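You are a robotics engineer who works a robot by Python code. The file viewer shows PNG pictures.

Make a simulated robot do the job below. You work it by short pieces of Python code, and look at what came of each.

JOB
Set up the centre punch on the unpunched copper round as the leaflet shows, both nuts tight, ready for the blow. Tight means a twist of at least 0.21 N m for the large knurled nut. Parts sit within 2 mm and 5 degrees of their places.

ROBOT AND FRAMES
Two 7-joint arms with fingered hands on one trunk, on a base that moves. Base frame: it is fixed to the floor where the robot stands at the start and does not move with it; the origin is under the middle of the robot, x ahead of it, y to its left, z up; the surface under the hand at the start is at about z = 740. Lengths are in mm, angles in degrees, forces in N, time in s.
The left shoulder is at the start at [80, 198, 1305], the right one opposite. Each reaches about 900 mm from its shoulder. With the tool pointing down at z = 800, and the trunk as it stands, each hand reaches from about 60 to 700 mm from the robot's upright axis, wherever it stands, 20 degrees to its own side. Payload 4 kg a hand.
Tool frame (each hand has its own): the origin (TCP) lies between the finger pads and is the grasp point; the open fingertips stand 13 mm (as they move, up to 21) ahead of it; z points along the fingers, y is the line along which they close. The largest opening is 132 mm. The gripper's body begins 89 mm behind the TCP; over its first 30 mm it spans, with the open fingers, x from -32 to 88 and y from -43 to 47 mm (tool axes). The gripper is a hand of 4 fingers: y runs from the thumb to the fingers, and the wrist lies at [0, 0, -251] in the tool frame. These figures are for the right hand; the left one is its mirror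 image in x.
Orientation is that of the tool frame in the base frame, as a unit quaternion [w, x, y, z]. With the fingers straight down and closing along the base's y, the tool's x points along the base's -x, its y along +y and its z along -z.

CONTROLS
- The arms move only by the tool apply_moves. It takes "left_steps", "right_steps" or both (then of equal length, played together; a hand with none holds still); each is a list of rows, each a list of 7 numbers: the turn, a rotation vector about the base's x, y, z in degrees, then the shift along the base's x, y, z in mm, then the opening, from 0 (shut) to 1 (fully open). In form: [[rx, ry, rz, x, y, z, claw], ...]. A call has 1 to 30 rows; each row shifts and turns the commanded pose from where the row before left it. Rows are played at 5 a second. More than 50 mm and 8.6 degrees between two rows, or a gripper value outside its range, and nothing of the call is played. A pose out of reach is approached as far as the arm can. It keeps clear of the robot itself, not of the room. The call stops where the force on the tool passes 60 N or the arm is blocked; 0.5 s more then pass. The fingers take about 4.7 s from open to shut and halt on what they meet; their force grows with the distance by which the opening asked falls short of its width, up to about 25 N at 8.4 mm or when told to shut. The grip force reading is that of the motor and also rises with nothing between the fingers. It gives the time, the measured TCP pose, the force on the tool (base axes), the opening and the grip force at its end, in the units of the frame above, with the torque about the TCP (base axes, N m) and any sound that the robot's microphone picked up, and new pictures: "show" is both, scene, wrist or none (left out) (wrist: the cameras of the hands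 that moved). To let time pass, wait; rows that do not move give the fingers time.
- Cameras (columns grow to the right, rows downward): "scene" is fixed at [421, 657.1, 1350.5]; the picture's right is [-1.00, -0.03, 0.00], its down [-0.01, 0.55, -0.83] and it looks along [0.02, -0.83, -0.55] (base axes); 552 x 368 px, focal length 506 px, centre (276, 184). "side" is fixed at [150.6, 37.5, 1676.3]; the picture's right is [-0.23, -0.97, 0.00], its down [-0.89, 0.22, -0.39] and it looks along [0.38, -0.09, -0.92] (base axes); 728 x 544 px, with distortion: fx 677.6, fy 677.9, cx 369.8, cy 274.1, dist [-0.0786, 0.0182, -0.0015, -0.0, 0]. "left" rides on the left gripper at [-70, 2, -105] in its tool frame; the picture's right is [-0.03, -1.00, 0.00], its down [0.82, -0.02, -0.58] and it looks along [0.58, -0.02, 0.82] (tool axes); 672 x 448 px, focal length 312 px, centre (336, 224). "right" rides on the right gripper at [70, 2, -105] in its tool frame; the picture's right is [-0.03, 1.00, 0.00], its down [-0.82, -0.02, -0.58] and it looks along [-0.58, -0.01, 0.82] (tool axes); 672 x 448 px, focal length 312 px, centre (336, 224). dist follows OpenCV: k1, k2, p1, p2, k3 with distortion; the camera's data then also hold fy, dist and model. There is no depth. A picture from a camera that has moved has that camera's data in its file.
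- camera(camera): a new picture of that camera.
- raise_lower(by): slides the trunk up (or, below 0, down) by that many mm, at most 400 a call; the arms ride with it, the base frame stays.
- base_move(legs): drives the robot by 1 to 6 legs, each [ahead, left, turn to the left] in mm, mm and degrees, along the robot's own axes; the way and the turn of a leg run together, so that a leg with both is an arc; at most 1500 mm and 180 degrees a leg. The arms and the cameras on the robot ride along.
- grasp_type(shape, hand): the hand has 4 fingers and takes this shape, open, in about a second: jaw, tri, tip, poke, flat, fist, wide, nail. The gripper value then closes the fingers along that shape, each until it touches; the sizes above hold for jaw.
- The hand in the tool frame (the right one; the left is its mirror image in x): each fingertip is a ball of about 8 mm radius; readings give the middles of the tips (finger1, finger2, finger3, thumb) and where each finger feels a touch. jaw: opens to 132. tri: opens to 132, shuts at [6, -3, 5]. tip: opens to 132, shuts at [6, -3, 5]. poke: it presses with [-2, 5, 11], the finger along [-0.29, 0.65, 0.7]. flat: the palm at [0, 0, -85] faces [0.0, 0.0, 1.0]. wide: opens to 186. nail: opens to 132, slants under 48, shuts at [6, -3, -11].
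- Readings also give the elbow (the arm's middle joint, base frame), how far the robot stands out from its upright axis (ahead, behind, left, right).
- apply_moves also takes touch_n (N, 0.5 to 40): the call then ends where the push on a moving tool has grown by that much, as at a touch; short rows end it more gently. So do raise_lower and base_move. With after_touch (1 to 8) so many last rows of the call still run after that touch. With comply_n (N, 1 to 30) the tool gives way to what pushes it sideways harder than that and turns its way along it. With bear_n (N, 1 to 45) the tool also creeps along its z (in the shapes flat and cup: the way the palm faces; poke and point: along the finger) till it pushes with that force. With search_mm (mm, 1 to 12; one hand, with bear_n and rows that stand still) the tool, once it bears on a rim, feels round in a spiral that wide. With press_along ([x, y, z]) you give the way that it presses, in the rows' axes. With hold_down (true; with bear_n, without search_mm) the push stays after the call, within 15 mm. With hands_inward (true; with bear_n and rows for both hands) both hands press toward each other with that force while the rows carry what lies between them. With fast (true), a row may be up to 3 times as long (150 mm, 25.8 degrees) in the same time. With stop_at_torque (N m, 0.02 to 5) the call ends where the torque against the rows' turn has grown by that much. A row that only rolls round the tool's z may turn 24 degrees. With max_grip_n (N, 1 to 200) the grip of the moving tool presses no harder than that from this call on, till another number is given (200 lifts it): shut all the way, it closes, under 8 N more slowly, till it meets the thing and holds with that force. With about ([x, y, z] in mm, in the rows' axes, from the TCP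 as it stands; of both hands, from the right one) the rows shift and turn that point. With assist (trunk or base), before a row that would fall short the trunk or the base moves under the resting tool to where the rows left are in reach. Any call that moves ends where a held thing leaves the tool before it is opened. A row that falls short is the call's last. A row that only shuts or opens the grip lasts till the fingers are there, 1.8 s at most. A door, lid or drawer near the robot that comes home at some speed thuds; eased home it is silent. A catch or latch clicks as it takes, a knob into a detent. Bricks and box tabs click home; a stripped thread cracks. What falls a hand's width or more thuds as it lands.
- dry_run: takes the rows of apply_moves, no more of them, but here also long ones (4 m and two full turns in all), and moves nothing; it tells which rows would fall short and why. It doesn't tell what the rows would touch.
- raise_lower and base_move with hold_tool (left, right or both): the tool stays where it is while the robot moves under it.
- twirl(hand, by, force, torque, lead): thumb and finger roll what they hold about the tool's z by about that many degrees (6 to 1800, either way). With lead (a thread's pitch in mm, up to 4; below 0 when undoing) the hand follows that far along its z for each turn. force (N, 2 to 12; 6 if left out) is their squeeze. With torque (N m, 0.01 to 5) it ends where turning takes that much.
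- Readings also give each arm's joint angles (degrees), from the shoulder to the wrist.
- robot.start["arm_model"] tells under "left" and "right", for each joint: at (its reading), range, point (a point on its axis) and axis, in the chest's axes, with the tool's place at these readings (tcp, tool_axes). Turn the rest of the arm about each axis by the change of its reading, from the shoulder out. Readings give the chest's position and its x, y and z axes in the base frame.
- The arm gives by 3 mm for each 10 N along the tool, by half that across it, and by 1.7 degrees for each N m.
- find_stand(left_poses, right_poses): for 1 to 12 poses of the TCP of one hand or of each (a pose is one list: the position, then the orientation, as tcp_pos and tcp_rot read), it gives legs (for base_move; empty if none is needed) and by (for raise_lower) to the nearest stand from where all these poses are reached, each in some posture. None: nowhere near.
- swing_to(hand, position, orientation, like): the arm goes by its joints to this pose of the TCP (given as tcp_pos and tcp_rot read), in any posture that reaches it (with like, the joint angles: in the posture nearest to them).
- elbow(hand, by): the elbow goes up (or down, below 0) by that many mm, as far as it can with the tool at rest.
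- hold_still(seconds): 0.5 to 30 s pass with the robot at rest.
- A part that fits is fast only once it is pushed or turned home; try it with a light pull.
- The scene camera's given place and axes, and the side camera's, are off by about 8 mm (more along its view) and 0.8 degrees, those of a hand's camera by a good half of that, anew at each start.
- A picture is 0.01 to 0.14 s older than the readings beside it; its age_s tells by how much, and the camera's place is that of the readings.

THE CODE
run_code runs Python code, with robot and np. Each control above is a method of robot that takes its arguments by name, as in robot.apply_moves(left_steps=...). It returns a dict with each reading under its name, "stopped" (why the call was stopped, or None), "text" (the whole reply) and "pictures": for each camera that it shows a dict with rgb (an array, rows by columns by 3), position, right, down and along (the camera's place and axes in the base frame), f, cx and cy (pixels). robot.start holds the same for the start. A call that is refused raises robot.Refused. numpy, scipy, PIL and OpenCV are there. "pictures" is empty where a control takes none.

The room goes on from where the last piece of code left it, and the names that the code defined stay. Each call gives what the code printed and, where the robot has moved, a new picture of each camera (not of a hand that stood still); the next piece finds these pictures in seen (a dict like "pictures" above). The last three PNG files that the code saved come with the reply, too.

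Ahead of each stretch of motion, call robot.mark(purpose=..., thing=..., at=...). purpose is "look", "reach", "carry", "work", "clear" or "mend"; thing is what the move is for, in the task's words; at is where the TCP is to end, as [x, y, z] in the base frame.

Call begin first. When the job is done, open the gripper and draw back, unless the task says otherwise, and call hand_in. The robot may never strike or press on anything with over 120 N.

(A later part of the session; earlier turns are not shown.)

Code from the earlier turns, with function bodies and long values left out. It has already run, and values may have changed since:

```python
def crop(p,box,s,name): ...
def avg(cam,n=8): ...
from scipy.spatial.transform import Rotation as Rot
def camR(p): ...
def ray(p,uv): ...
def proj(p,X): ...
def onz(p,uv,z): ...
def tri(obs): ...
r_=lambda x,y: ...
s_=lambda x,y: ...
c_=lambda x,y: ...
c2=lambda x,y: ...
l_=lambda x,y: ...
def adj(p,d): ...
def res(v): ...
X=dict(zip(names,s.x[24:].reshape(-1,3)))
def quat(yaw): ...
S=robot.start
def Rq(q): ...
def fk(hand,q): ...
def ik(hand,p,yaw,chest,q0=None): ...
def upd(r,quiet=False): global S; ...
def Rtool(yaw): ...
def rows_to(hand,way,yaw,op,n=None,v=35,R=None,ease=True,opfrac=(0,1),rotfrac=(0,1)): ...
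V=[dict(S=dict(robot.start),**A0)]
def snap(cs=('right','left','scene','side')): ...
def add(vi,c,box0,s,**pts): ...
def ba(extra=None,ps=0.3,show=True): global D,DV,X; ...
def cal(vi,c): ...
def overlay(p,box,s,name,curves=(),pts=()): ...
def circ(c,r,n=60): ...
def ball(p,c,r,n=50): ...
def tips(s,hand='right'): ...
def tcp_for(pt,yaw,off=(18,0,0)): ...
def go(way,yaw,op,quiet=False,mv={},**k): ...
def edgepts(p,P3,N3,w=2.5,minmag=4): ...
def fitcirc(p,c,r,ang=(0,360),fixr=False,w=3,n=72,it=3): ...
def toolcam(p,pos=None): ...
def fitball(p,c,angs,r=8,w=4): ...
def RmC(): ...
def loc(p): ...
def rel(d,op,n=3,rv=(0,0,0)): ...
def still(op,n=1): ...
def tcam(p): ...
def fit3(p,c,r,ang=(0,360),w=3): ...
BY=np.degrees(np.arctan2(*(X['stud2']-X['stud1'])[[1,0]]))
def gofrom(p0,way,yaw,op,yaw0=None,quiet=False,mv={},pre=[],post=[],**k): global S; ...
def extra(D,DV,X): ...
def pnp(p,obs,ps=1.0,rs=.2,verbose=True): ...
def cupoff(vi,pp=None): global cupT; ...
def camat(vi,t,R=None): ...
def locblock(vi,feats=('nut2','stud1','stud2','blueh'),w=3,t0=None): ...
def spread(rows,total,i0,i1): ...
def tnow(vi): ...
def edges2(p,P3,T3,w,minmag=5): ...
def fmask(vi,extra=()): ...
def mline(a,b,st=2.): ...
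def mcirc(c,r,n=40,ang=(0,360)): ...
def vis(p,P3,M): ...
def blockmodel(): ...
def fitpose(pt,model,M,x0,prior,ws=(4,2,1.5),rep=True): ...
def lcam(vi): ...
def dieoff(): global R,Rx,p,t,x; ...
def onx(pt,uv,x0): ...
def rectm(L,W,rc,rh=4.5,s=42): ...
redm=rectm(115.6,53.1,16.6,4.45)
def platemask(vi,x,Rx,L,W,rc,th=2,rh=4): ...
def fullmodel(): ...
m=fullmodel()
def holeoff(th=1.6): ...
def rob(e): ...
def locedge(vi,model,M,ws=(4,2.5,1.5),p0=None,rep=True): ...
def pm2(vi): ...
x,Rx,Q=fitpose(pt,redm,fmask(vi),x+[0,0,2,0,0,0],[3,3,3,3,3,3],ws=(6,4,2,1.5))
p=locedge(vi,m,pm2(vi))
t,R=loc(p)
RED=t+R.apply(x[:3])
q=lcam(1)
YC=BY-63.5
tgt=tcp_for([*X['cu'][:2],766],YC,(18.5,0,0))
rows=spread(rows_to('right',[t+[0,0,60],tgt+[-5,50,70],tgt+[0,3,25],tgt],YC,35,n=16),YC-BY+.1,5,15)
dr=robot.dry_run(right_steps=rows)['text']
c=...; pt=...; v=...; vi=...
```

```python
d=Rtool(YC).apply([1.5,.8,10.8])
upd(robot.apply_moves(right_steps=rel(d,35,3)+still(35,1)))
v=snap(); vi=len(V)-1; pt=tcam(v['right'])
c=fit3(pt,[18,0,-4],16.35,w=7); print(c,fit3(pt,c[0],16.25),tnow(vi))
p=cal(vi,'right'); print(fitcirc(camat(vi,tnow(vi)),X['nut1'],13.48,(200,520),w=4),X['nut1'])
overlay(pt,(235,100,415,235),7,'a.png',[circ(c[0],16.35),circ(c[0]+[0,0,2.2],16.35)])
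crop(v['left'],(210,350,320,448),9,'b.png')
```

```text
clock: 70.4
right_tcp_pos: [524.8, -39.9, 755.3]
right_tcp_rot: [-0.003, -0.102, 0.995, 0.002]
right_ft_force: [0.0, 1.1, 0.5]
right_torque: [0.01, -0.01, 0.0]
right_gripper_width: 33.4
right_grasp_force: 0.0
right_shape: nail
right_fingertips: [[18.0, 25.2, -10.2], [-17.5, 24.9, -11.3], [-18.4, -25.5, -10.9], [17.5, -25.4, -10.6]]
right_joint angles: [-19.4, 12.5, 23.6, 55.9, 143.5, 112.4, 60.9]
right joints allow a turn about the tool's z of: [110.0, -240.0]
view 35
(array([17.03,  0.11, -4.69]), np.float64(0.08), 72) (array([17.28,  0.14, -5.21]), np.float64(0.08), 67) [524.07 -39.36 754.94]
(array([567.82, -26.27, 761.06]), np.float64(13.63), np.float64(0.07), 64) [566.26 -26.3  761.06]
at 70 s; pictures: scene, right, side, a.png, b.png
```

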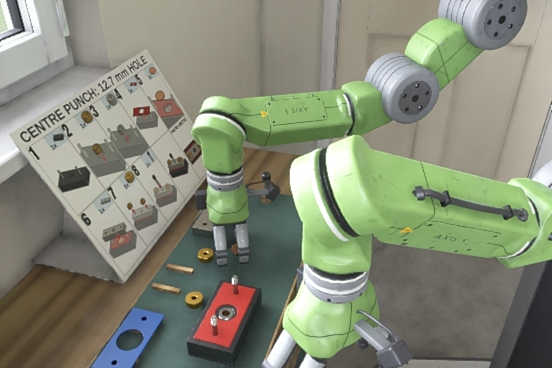

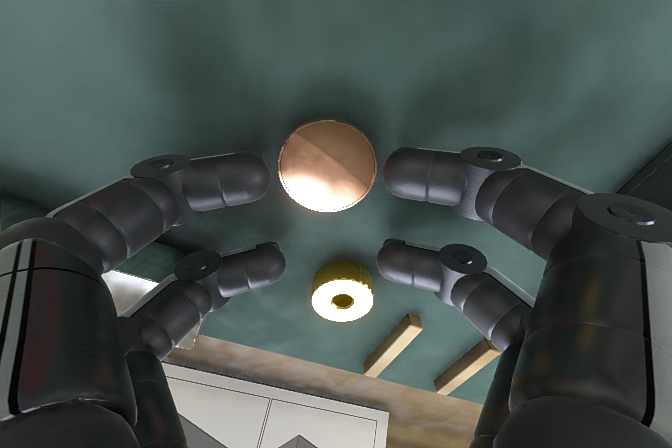

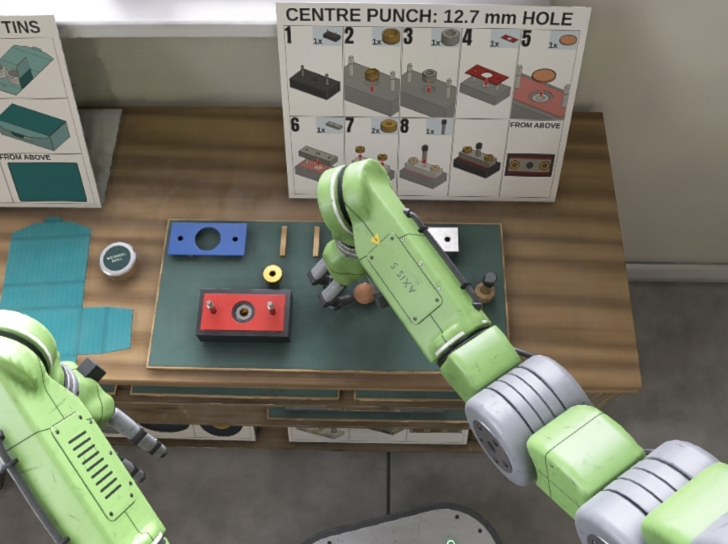

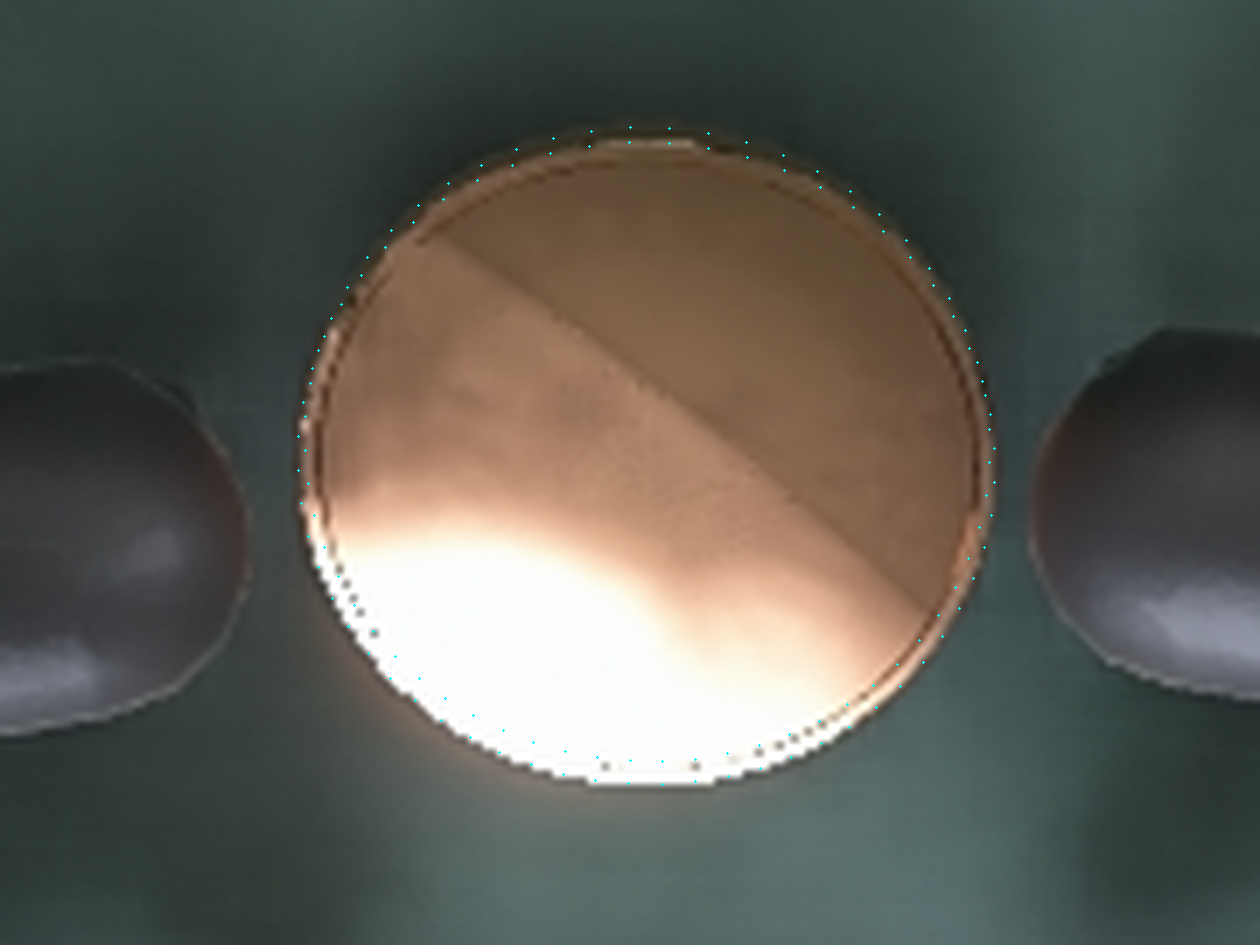

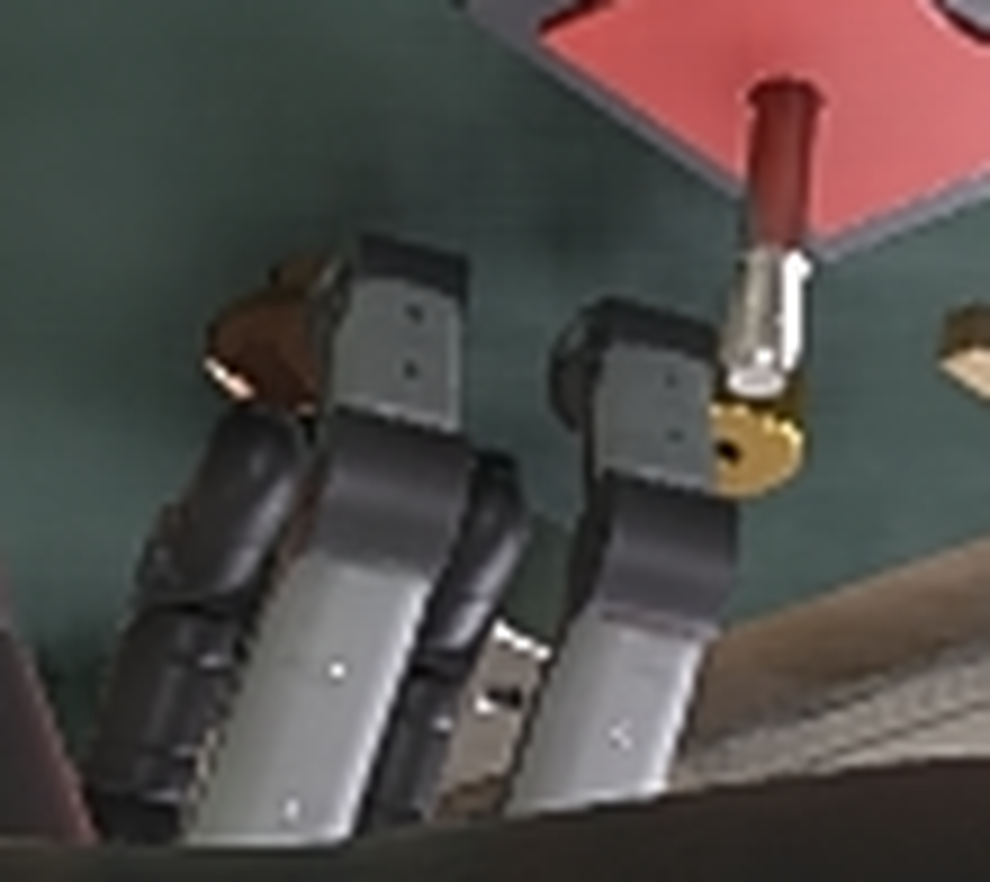

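```python
d=Rtool(YC).apply([-.9,0,-.6])
upd(robot.apply_moves(right_steps=[[0,0,0,*d,35/132]]+still(0,2),max_grip_n=5))
cum=dict(top=mcirc([0,0,0],16.33,90),bot=mcirc([0,0,2.4],16.3,30,(-50,50)))
v=snap(('right',)); vi=len(V)-1; pt=tcam(v['right'])
x,Rx,Q=fitpose(pt,cum,fmask(vi),[18,0,-4.3,0,0,0],[3,3,3,10,10,.01],ws=(6,3,1.5))
overlay(pt,(235,100,415,235),7,'a.png',[Q])
```

```text
clock: 72.9
right_tcp_pos: [524.3, -40.0, 758.9]
right_tcp_rot: [-0.003, -0.102, 0.995, 0.001]
right_ft_force: [0.0, -0.9, 1.8]
right_mean force: [-0.18, -0.61, 2.23]
right_torque: [-0.03, 0.02, 0.01]
right_gripper_width: 11.2
right_grasp_force: 5.4
right_shape: nail
right_fingertips: [[18.5, 21.9, -10.1], [-19.1, 6.7, -11.0], [-18.1, -6.6, -10.8], [18.1, -20.2, -10.4]]
right_touch: [[17.3, 17.6, -3.5], -, -, [19.7, -15.2, -3.4]]
right_joint angles: [-19.4, 12.7, 23.6, 55.8, 143.4, 112.6, 60.7]
right joints allow a turn about the tool's z of: [110.0, -240.0]
view 36
pose [17.06  1.23 -1.25 -0.14 -3.77  0.  ] {'top': (64, 0.15, 0.54), 'bot': (29, -0.72, 0.59)}
at 73 s; pictures: scene, right, side, a.png
```

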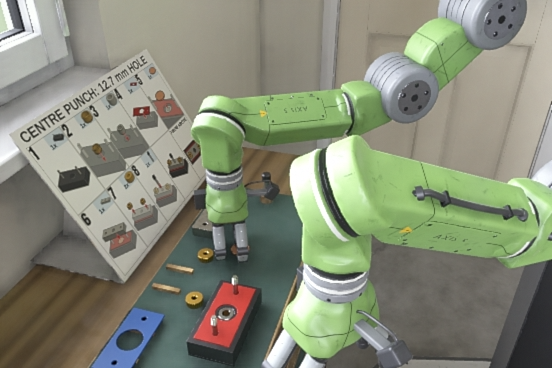

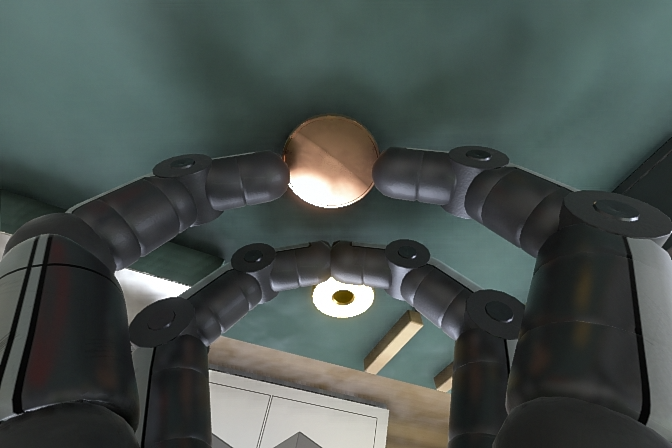

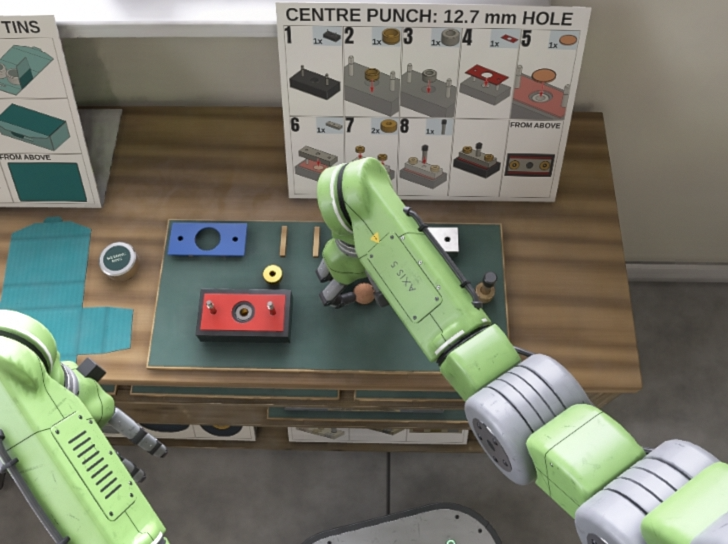

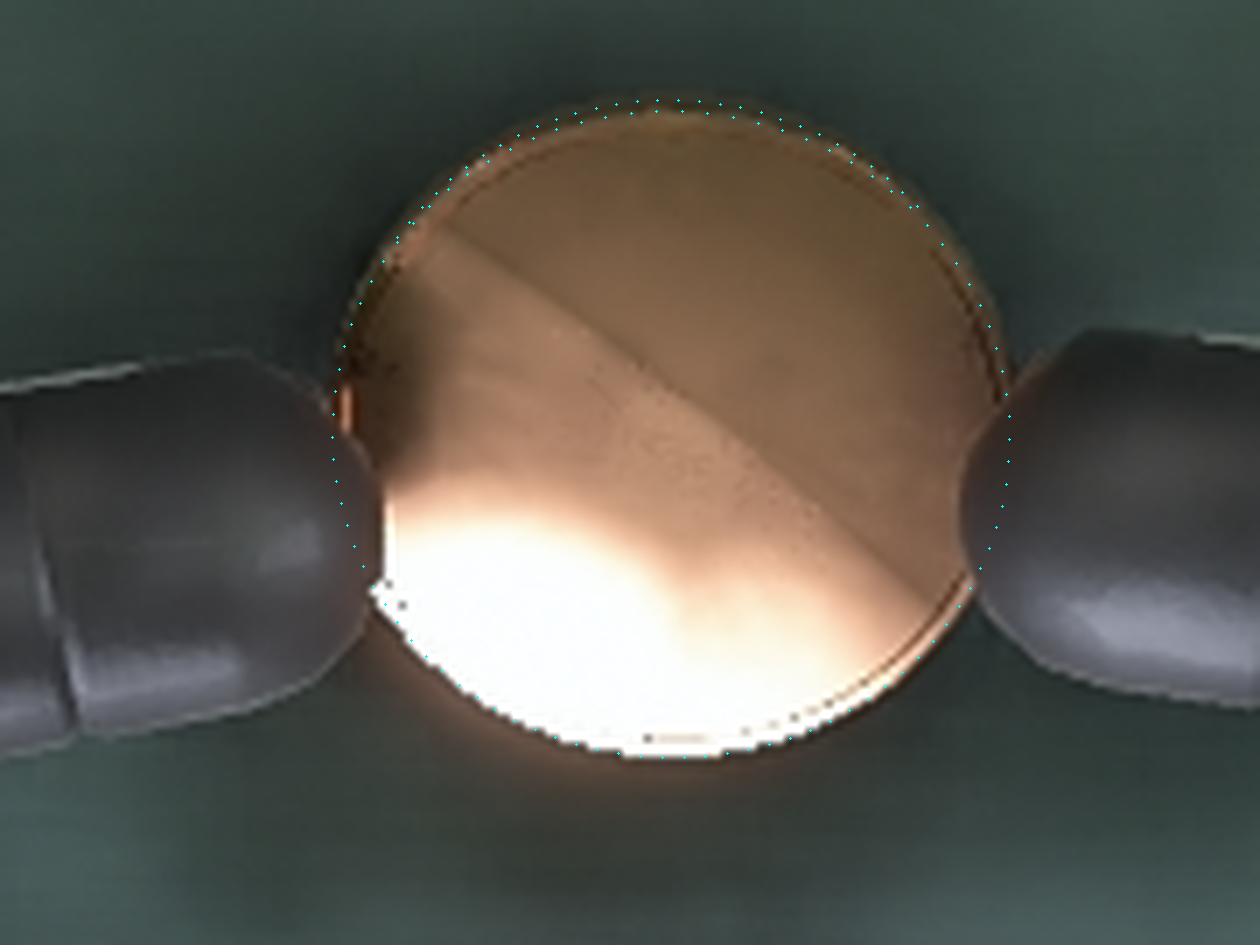

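```python
REDC=np.array([510.1,132.25,782.7])
tgt=tcp_for([*REDC[:2],822],YC,(18,0,0))
robot.mark(purpose='carry',thing='copper round',at=tgt.tolist())
upd(robot.apply_moves(right_steps=rel([0,0,7],0,3)+still(0,1)))
v=snap(('right','scene','left')); vi=len(V)-1; pt=tcam(v['right'])
cum=dict(top=mcirc([0,0,0],16.33,70,(70,290)),bot=mcirc([0,0,2.4],16.33,40,(-65,65)))
for j in(34,35,36,37):
    pt=tcam(V[j]['right']); c=fit3(pt,[18,0,7 if j==34 else -3],16.35,[(-60,60),(120,240)],w=7)[0]; print(c)
x=np.r_[c,0,0,0]
overlay(pt,(235,100,415,235),7,'a.png',[circ(c,16.35),circ(c+[0,0,2.4],16.35)])
crop(v['scene'],(205,220,275,275),14,'b.png'); crop(v['left'],(210,350,320,448),9,'c.png')
```

```text
clock: 74.0
right_tcp_pos: [525.5, -38.0, 763.1]
right_tcp_rot: [-0.002, -0.102, 0.995, 0.002]
right_ft_force: [-0.1, -0.7, 0.9]
right_torque: [-0.01, -0.01, 0.04]
right_gripper_width: 11.4
right_grasp_force: 4.5
right_shape: nail
right_fingertips: [[18.5, 21.9, -10.1], [-19.1, 6.7, -11.0], [-18.1, -6.6, -10.8], [18.1, -20.2, -10.4]]
right_touch: [[17.5, 16.7, -3.5], -, -, [19.8, -15.0, -3.0]]
right_joint angles: [-19.5, 12.1, 24.6, 56.4, 142.7, 114.0, 60.1]
right joints allow a turn about the tool's z of: [110.0, -240.0]
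view 37
[19.41  0.79  7.33]
[17.14  0.12 -4.9 ]
[18.05  1.29 -3.58]
[18.09  1.28 -3.23]
at 74 s; pictures: scene, right, side, a.png, b.png, c.png
```

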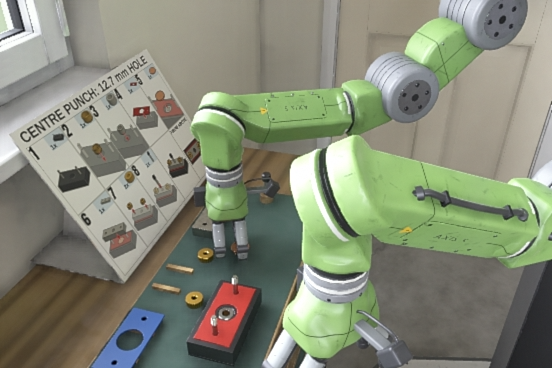

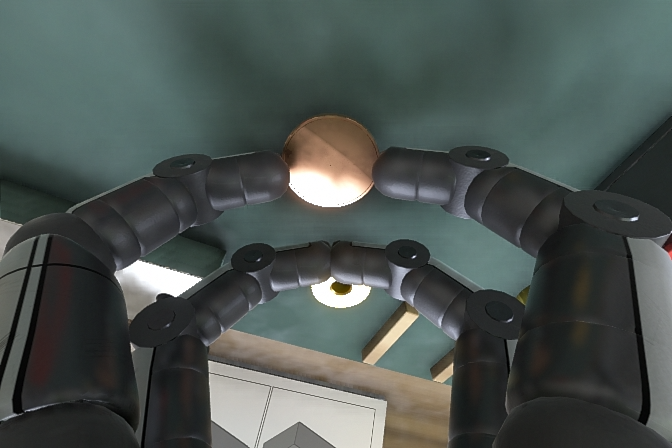

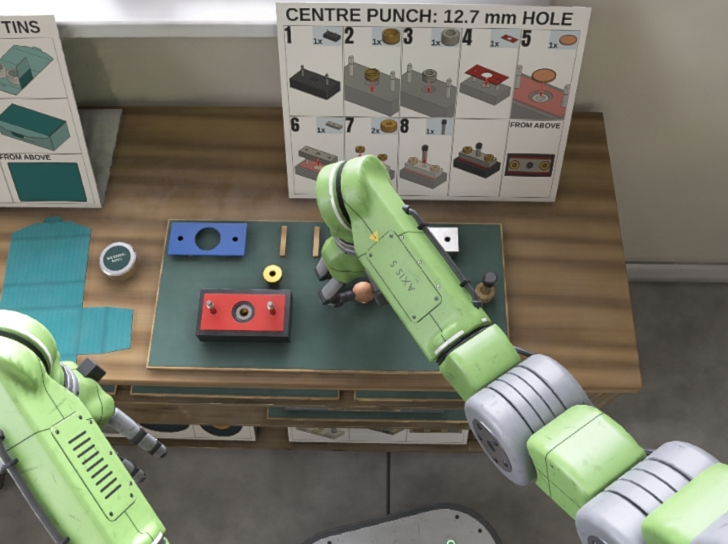

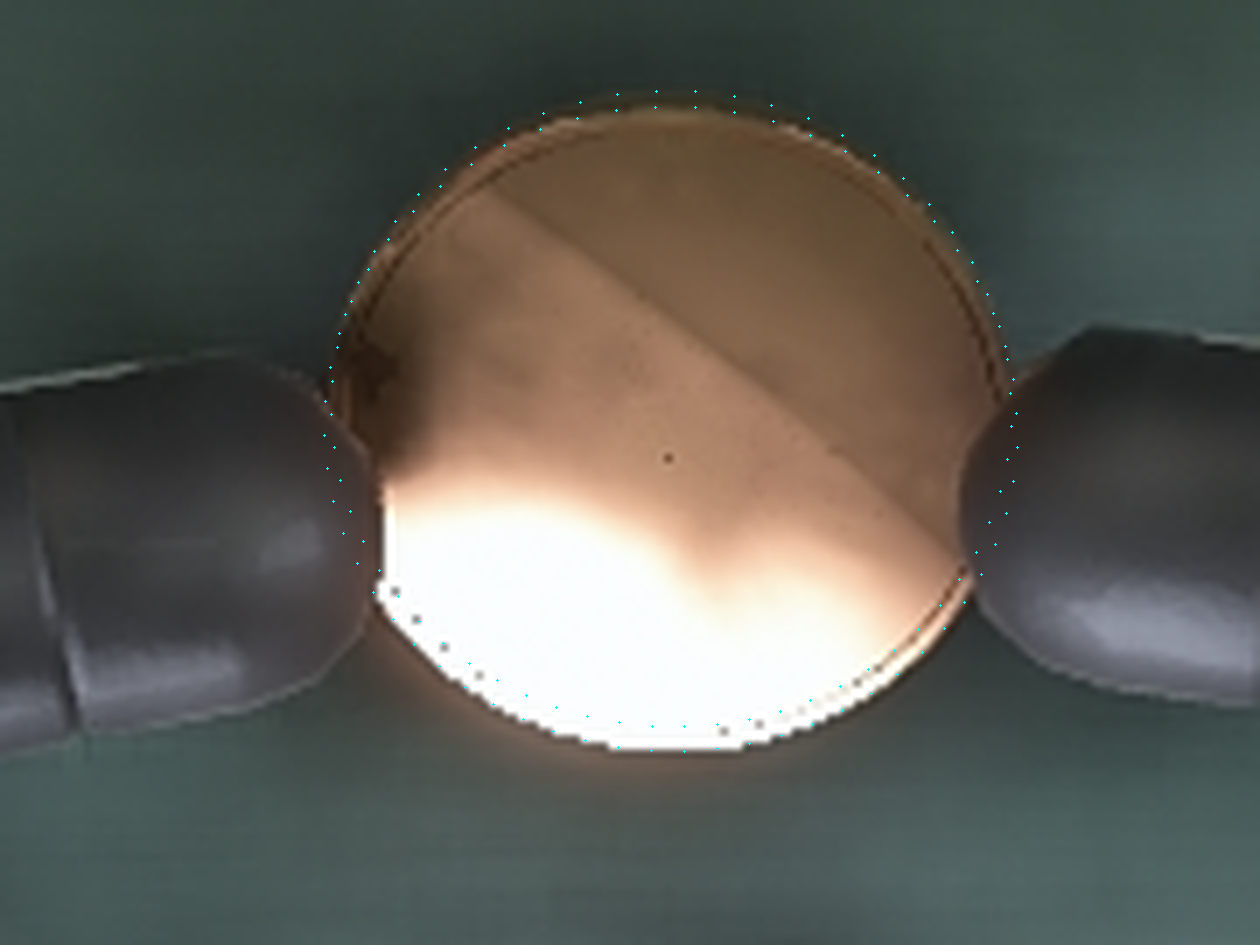

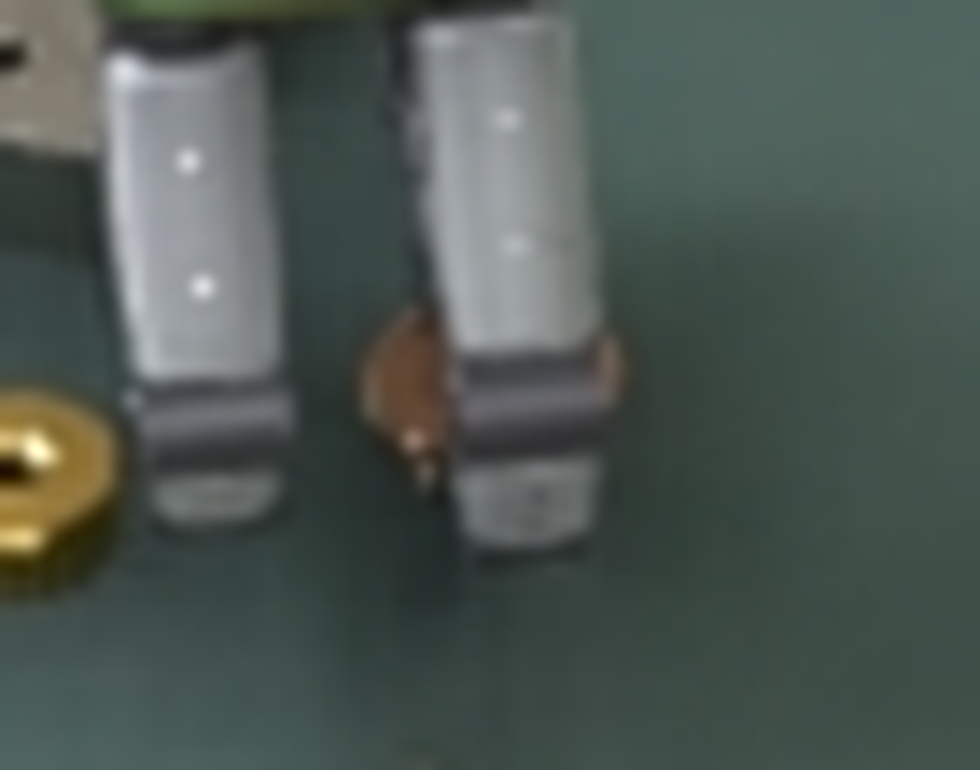

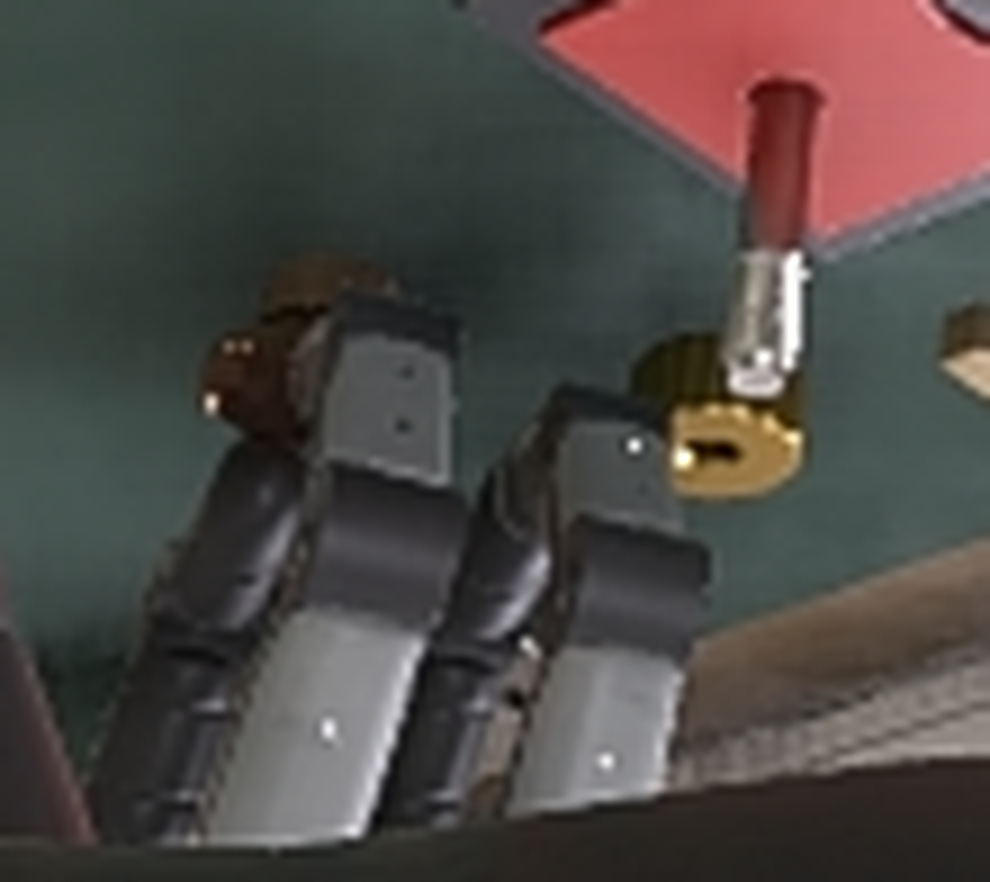

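```python
t=tnow(37); print(t)
tgt=tcp_for([*REDC[:2],821],YC,(18.1,1.3,0))
S['right_tcp_pos']=list(t)
rows=spread(rows_to('right',[t+[0,0,68],tgt+[0,-20,11],tgt],YC,0,n=16),0,5,15)
print(np.cumsum(np.array(rows),0)[:,3:6]+t)
upd(robot.apply_moves(right_steps=rows+still(0,1)))
def redmodel():
    Rr=Rot.from_euler('z',BY-.1,degrees=True)
    return {'r'+k:(Rr.apply(a)+REDC,Rr.apply(b)) for k,(a,b) in rectm(115.3,52.9,16.55).items() if k[0]!='h'}
def cuoff():
    global c,t,R,p
    v=snap(('right','left')); vi=len(V)-1; pt=tcam(v['right'])
    c=fit3(pt,c,16.35,[(-60,60),(120,240)],w=2)[0]
    m=fullmodel(); m.update(redmodel()); del m['cu']
    p=locedge(vi,m,fmask(vi,[(c,17.5)])); t,R=loc(p)
    d=REDC-(t+R.apply(c+[0,0,2.4])); print('round',c,'tcp',t,np.degrees((R*Rtool(YC).inv()).as_rotvec()),'to go',d,R.inv().apply(d))
    overlay(p,(255,80,405,215),7,'a.png',[circ(REDC,16.55),t+R.apply(circ(c,16.35))])
    return d
d=cuoff(); print([R.inv().apply(X[k]-t-d) for k in('stud1','stud2')])
```

```text
[524.91 -38.14 761.32]
[[524.91 -38.14 763.92]
 [524.91 -38.14 771.26]
 [524.91 -38.14 782.66]
 [524.91 -38.14 797.45]
 [524.98 -34.74 814.37]
 [525.28 -20.62 827.35]
 [525.7   -0.12 829.99]
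 [526.15  21.44 830.37]
 [526.59  43.   830.74]
 [527.03  63.88 831.11]
 [527.43  83.41 831.45]
 [527.79 100.9  831.76]
 [528.03 115.55 830.28]
 [528.08 126.   825.79]
 [528.08 132.43 822.25]
 [528.08 134.7  821.  ]]
clock: 77.7
right_tcp_pos: [527.9, 135.5, 822.4]
right_tcp_rot: [-0.003, -0.103, 0.995, 0.0]
right_ft_force: [-0.2, 0.6, -0.7]
right_torque: [-0.02, -0.02, -0.01]
right_gripper_width: 11.4
right_grasp_force: 5.2
right_shape: nail
right_fingertips: [[18.5, 22.3, -10.9], [-19.1, 6.7, -11.0], [-18.1, -6.6, -10.8], [18.1, -20.2, -10.4]]
right_touch: [[17.2, 17.6, -2.7], -, -, [20.4, -14.3, -2.3]]
right_joint angles: [-36.5, 35.6, 15.1, 42.1, 142.8, 113.6, 77.3]
right joints allow a turn about the tool's z of: [90.0, -250.0]
view 38
edge fit 165 272 [ 0.41 -0.9   2.95 -0.01  0.09  0.12] {'re1': (5, 1.1, 0.16), 's1': (30, 0.16, 0.38), 'BC': (39, 0.81, 0.9), 'AB': (27, -0.43, 0.59), 'DA': (23, 0.52, 0.32), 'rc': (30, 0.54, 0.88), 're4': (22, -0.56, 0.47), 're2': (53, -0.05, 0.31), 're3': (24, -0.19, 0.22), 'CD': (11, -1.79, 0.23)}
round [17.85  1.27 -2.82] tcp [527.73 135.14 820.22] [0.11 0.29 0.  ] to go [  0.1   -0.46 -38.03] [-0.17 -0.58 38.03]
[array([ 36.42, -36.47, -34.94]), array([ -0.88,  38.32, -34.8 ])]
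at 78 s; pictures: scene, right, side, a.png
```

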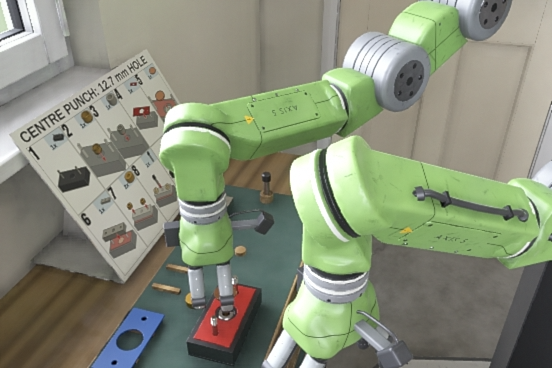

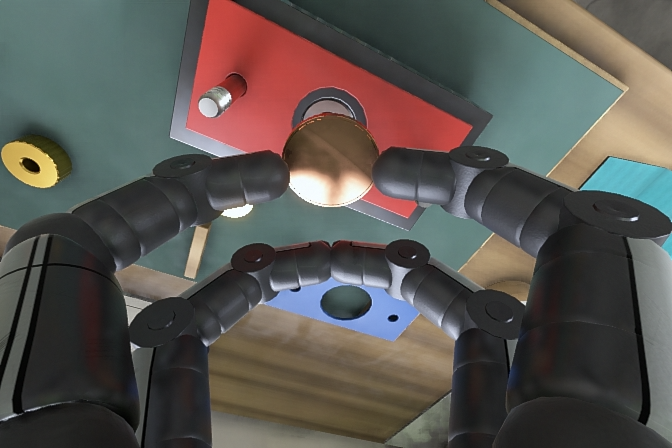

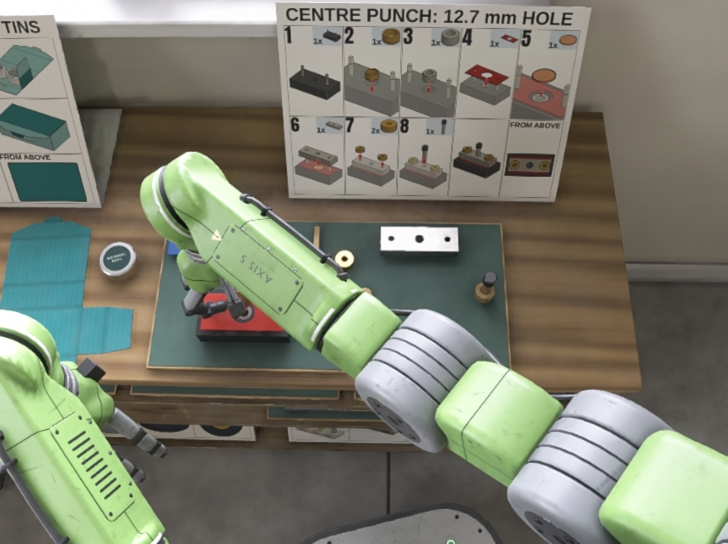

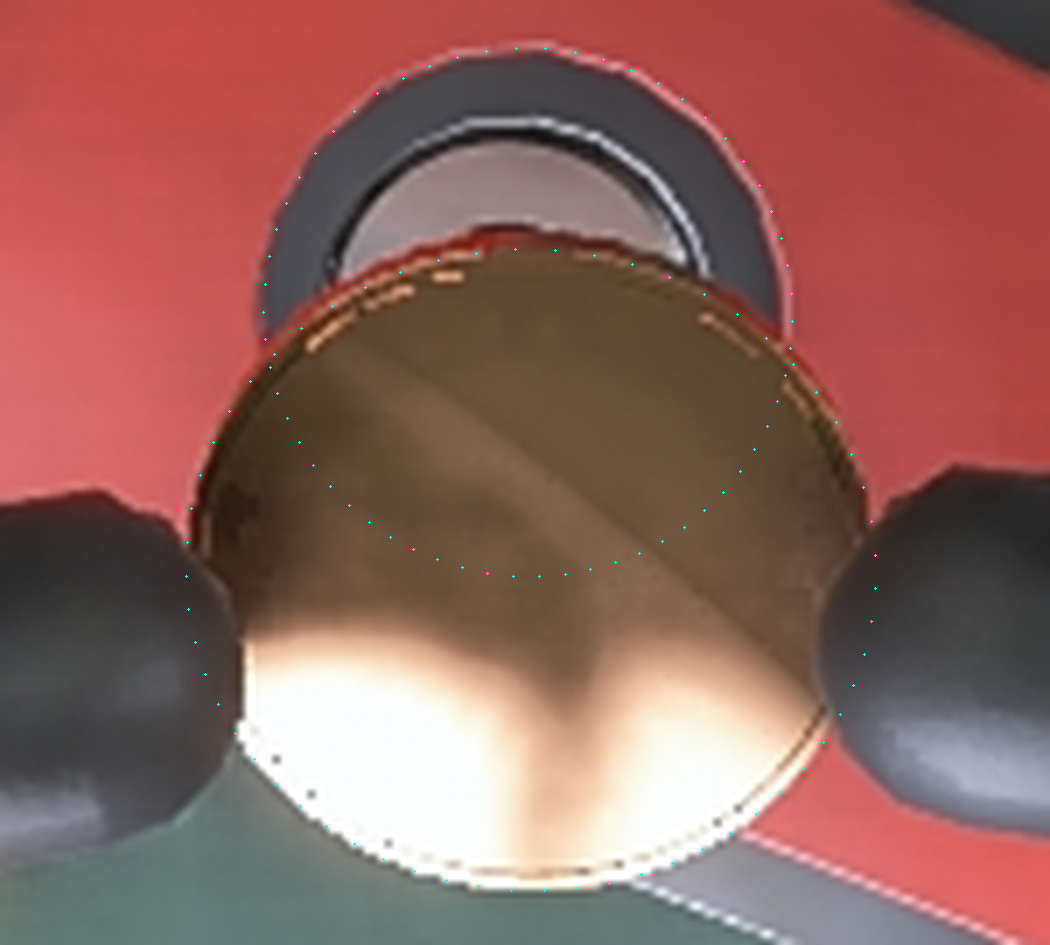

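```python
dd=d+[-.4,.3,2.2]
robot.mark(purpose='carry',thing='copper round',at=(t+d).tolist())
upd(robot.apply_moves(right_steps=rel(dd,0,7)+still(0,1)))
d=cuoff()
```

```text
clock: 79.4
right_tcp_pos: [527.2, 133.6, 786.9]
right_tcp_rot: [-0.004, -0.103, 0.995, 0.0]
right_ft_force: [0.5, -0.2, -0.4]
right_torque: [0.0, 0.0, 0.02]
right_gripper_width: 11.4
right_grasp_force: 4.7
right_shape: nail
right_fingertips: [[18.5, 22.3, -10.9], [-19.1, 6.7, -11.0], [-18.1, -6.6, -10.8], [18.1, -20.2, -10.4]]
right_touch: [[18.0, 16.0, -3.0], -, -, [20.4, -14.9, -3.0]]
right_joint angles: [-36.5, 38.6, 9.1, 38.7, 147.2, 104.7, 81.7]
right joints allow a turn about the tool's z of: [90.0, -260.0]
view 39
edge fit 159 278 [-1.3  -0.53 -0.89 -0.   -0.09 -0.01] {'re1': (3, -0.31, 0.51), 's1': (6, -0.64, 0.66), 'BC': (46, -0.36, 0.5), 'AB': (26, -0.23, 0.64), 'DA': (13, 0.14, 0.23), 'bh': (20, 0.21, 0.15), 're4': (19, -0.6, 0.28), 're2': (30, -1.33, 0.12), 're3': (20, -0.15, 0.24), 'CD': (6, 0.45, 0.55), 's2': (19, -0.24, 0.69), 'nut2': (29, -0.05, 0.29)}
round [18.24  1.26 -3.47] tcp [525.97 134.44 785.24] [-0.07  0.29 -0.05] to go [ 2.24  0.32 -3.7 ] [-2.28 -0.15  3.69]
at 79 s; pictures: scene, right, side, a.png
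```

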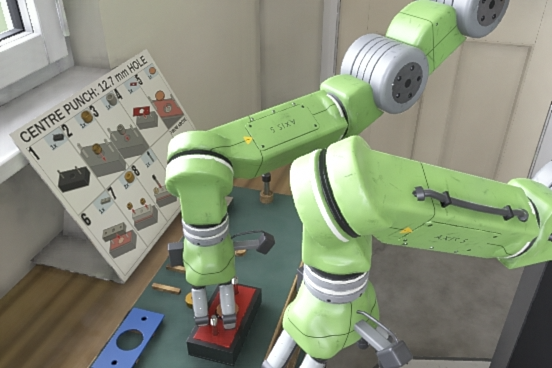

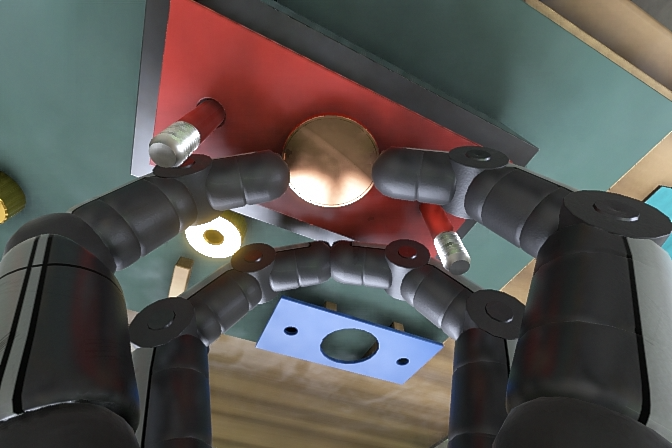

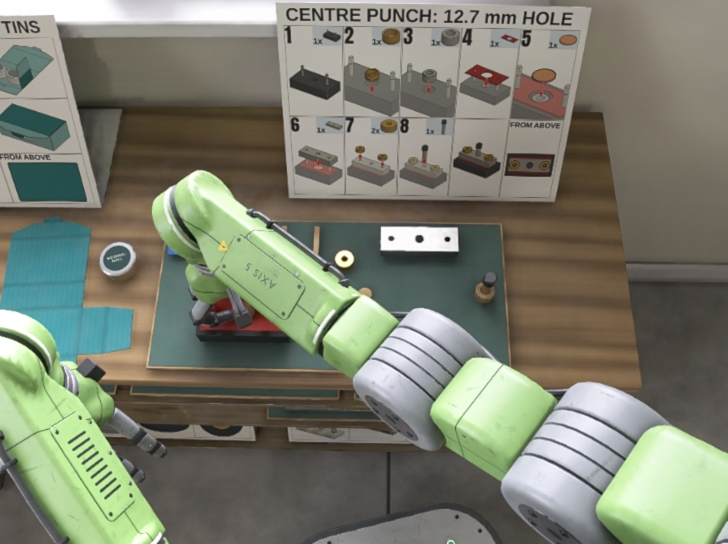

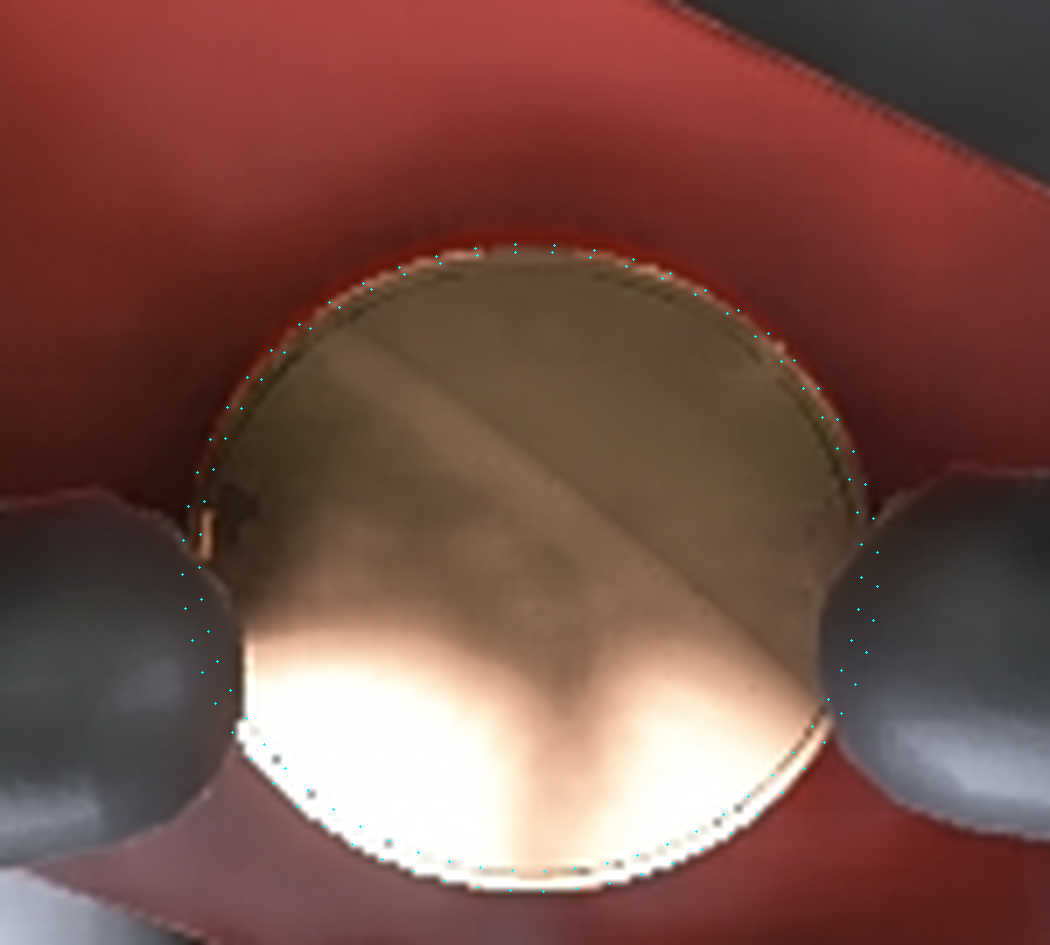

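```python
upd(robot.apply_moves(right_steps=rel([2.0,.3,-2.4],0,3)))
d=cuoff()
def dirfit():
    pt=tcam(V[-1]['right']); h=R.inv().apply(REDC-t)
    print('hole arc',fitcirc(pt,h,16.55,(-70,70),fixr=True,w=1.5),h,'bottom arc',fitcirc(pt,c+[0,0,2.4],16.33,(-60,60),fixr=True,w=1.5))
dirfit()
```

```text
clock: 80.3
right_tcp_pos: [528.7, 134.9, 784.2]
right_tcp_rot: [-0.004, -0.103, 0.995, 0.0]
right_ft_force: [-0.1, 0.3, 0.7]
right_torque: [-0.01, 0.01, 0.0]
right_gripper_width: 11.4
right_grasp_force: 4.7
right_shape: nail
right_fingertips: [[18.5, 22.3, -10.9], [-19.1, 6.7, -11.0], [-18.1, -6.6, -10.8], [18.1, -20.2, -10.4]]
right_touch: [[16.8, 17.7, -2.3], -, -, [19.5, -15.1, -3.6]]
right_joint angles: [-36.4, 40.0, 7.9, 37.5, 147.9, 103.2, 82.3]
right joints allow a turn about the tool's z of: [90.0, -260.0]
view 40
edge fit 175 311 [-1.46 -1.02  1.02  0.   -0.01  0.03] {'re1': (6, 0.07, 0.72), 's1': (14, 0.17, 0.82), 'BC': (40, 0.44, 0.53), 'AB': (26, -0.62, 0.6), 'DA': (14, 1.12, 0.25), 'rc': (7, 1.17, 0.42), 'bh': (20, 0.15, 0.44), 're4': (3, -0.97, 0.75), 're2': (44, 0.05, 0.18), 're3': (18, -0.06, 0.35), 'CD': (7, -0.78, 0.8), 's2': (23, -0.34, 0.95), 'nut2': (30, -0.03, 0.29)}
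round [18.44  1.27 -3.76] tcp [529.4  134.84 782.47] [ 0.07  0.33 -0.07] to go [-1.   -0.06 -1.23] [0.98 0.14 1.24]
hole arc (array([18.83,  1.14, -0.12]), 16.55, np.float64(0.06), 23) [19.42  1.41 -0.12] bottom arc (array([18.33,  1.3 , -1.36]), 16.33, np.float64(0.04), 21)
at 80 s; pictures: scene, side, a.png
```

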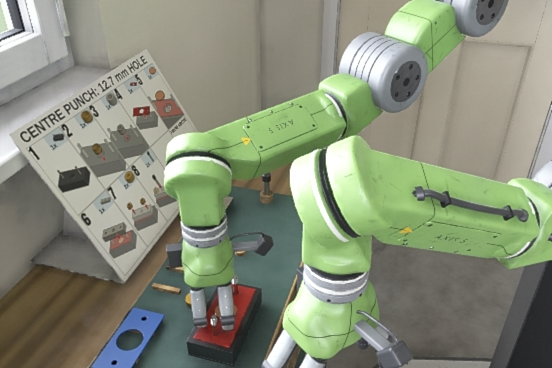

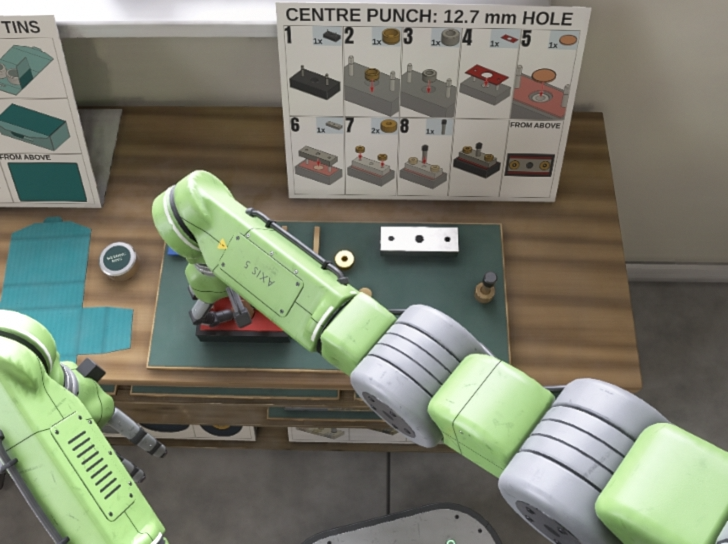

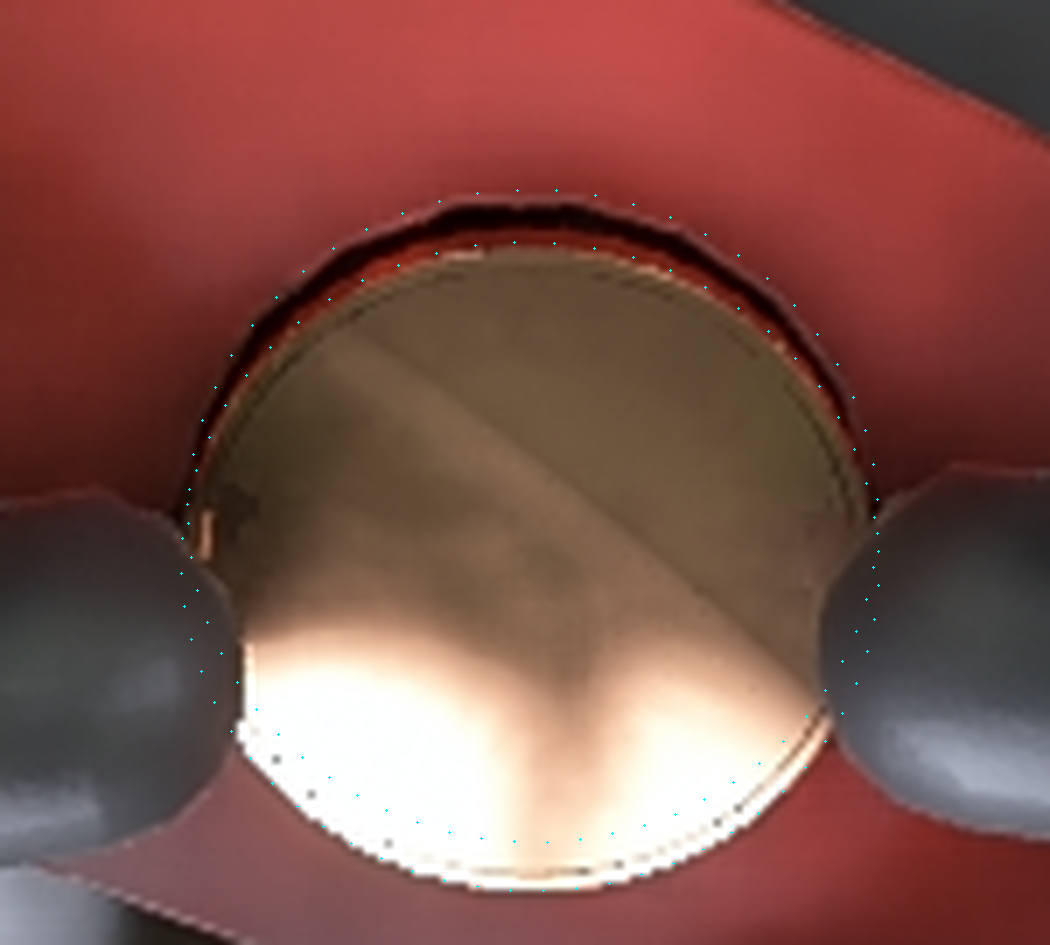

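```python
upd(robot.apply_moves(right_steps=rel(Rtool(YC).apply([.4,-.15,1.7]),0,2)+still(0,2)))
d=cuoff(); dirfit()
```

```text
clock: 81.2
right_tcp_pos: [528.9, 135.2, 783.4]
right_tcp_rot: [-0.003, -0.103, 0.995, 0.001]
right_ft_force: [0.1, -0.1, 0.0]
right_mean force: [0.05, -0.17, 0.4]
right_torque: [-0.02, -0.05, 0.01]
right_gripper_width: 11.4
right_grasp_force: 4.7
right_shape: nail
right_fingertips: [[18.5, 22.3, -10.9], [-19.1, 6.7, -11.0], [-18.1, -6.6, -10.8], [18.1, -20.2, -10.4]]
right_touch: [[18.4, 17.4, -3.0], -, -, [19.8, -14.8, -3.1]]
right_joint angles: [-36.4, 39.8, 7.8, 37.5, 148.0, 103.0, 82.4]
right joints allow a turn about the tool's z of: [90.0, -260.0]
view 41
edge fit 155 276 [-0.64 -0.75  0.4  -0.04 -0.07  0.08] {'re1': (3, 0.8, 1.16), 's1': (5, 0.07, 1.11), 'BC': (45, -0.16, 0.48), 'AB': (27, -0.17, 0.61), 'DA': (13, -0.11, 0.15), 'bh': (20, 0.12, 0.11), 're4': (16, -0.85, 0.12), 're2': (18, -1.46, 0.1), 're3': (21, -0.21, 0.32), 'CD': (5, -0.97, 0.9), 's2': (18, -0.28, 0.66), 'nut2': (32, -0.1, 0.31)}
round [17.74  1.18 -2.28] tcp [527.7  135.31 781.73] [ 0.02  0.24 -0.1 ] to go [ 0.   -0.59  1.02] [ 0.12 -0.58 -1.02]
hole arc (array([17.93,  0.59, -0.9 ]), 16.55, np.float64(0.07), 19) [17.86  0.6  -0.9 ] bottom arc (array([17.97,  0.61,  0.12]), 16.33, np.float64(0.07), 17)
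at 81 s; pictures: scene, side, a.png
```

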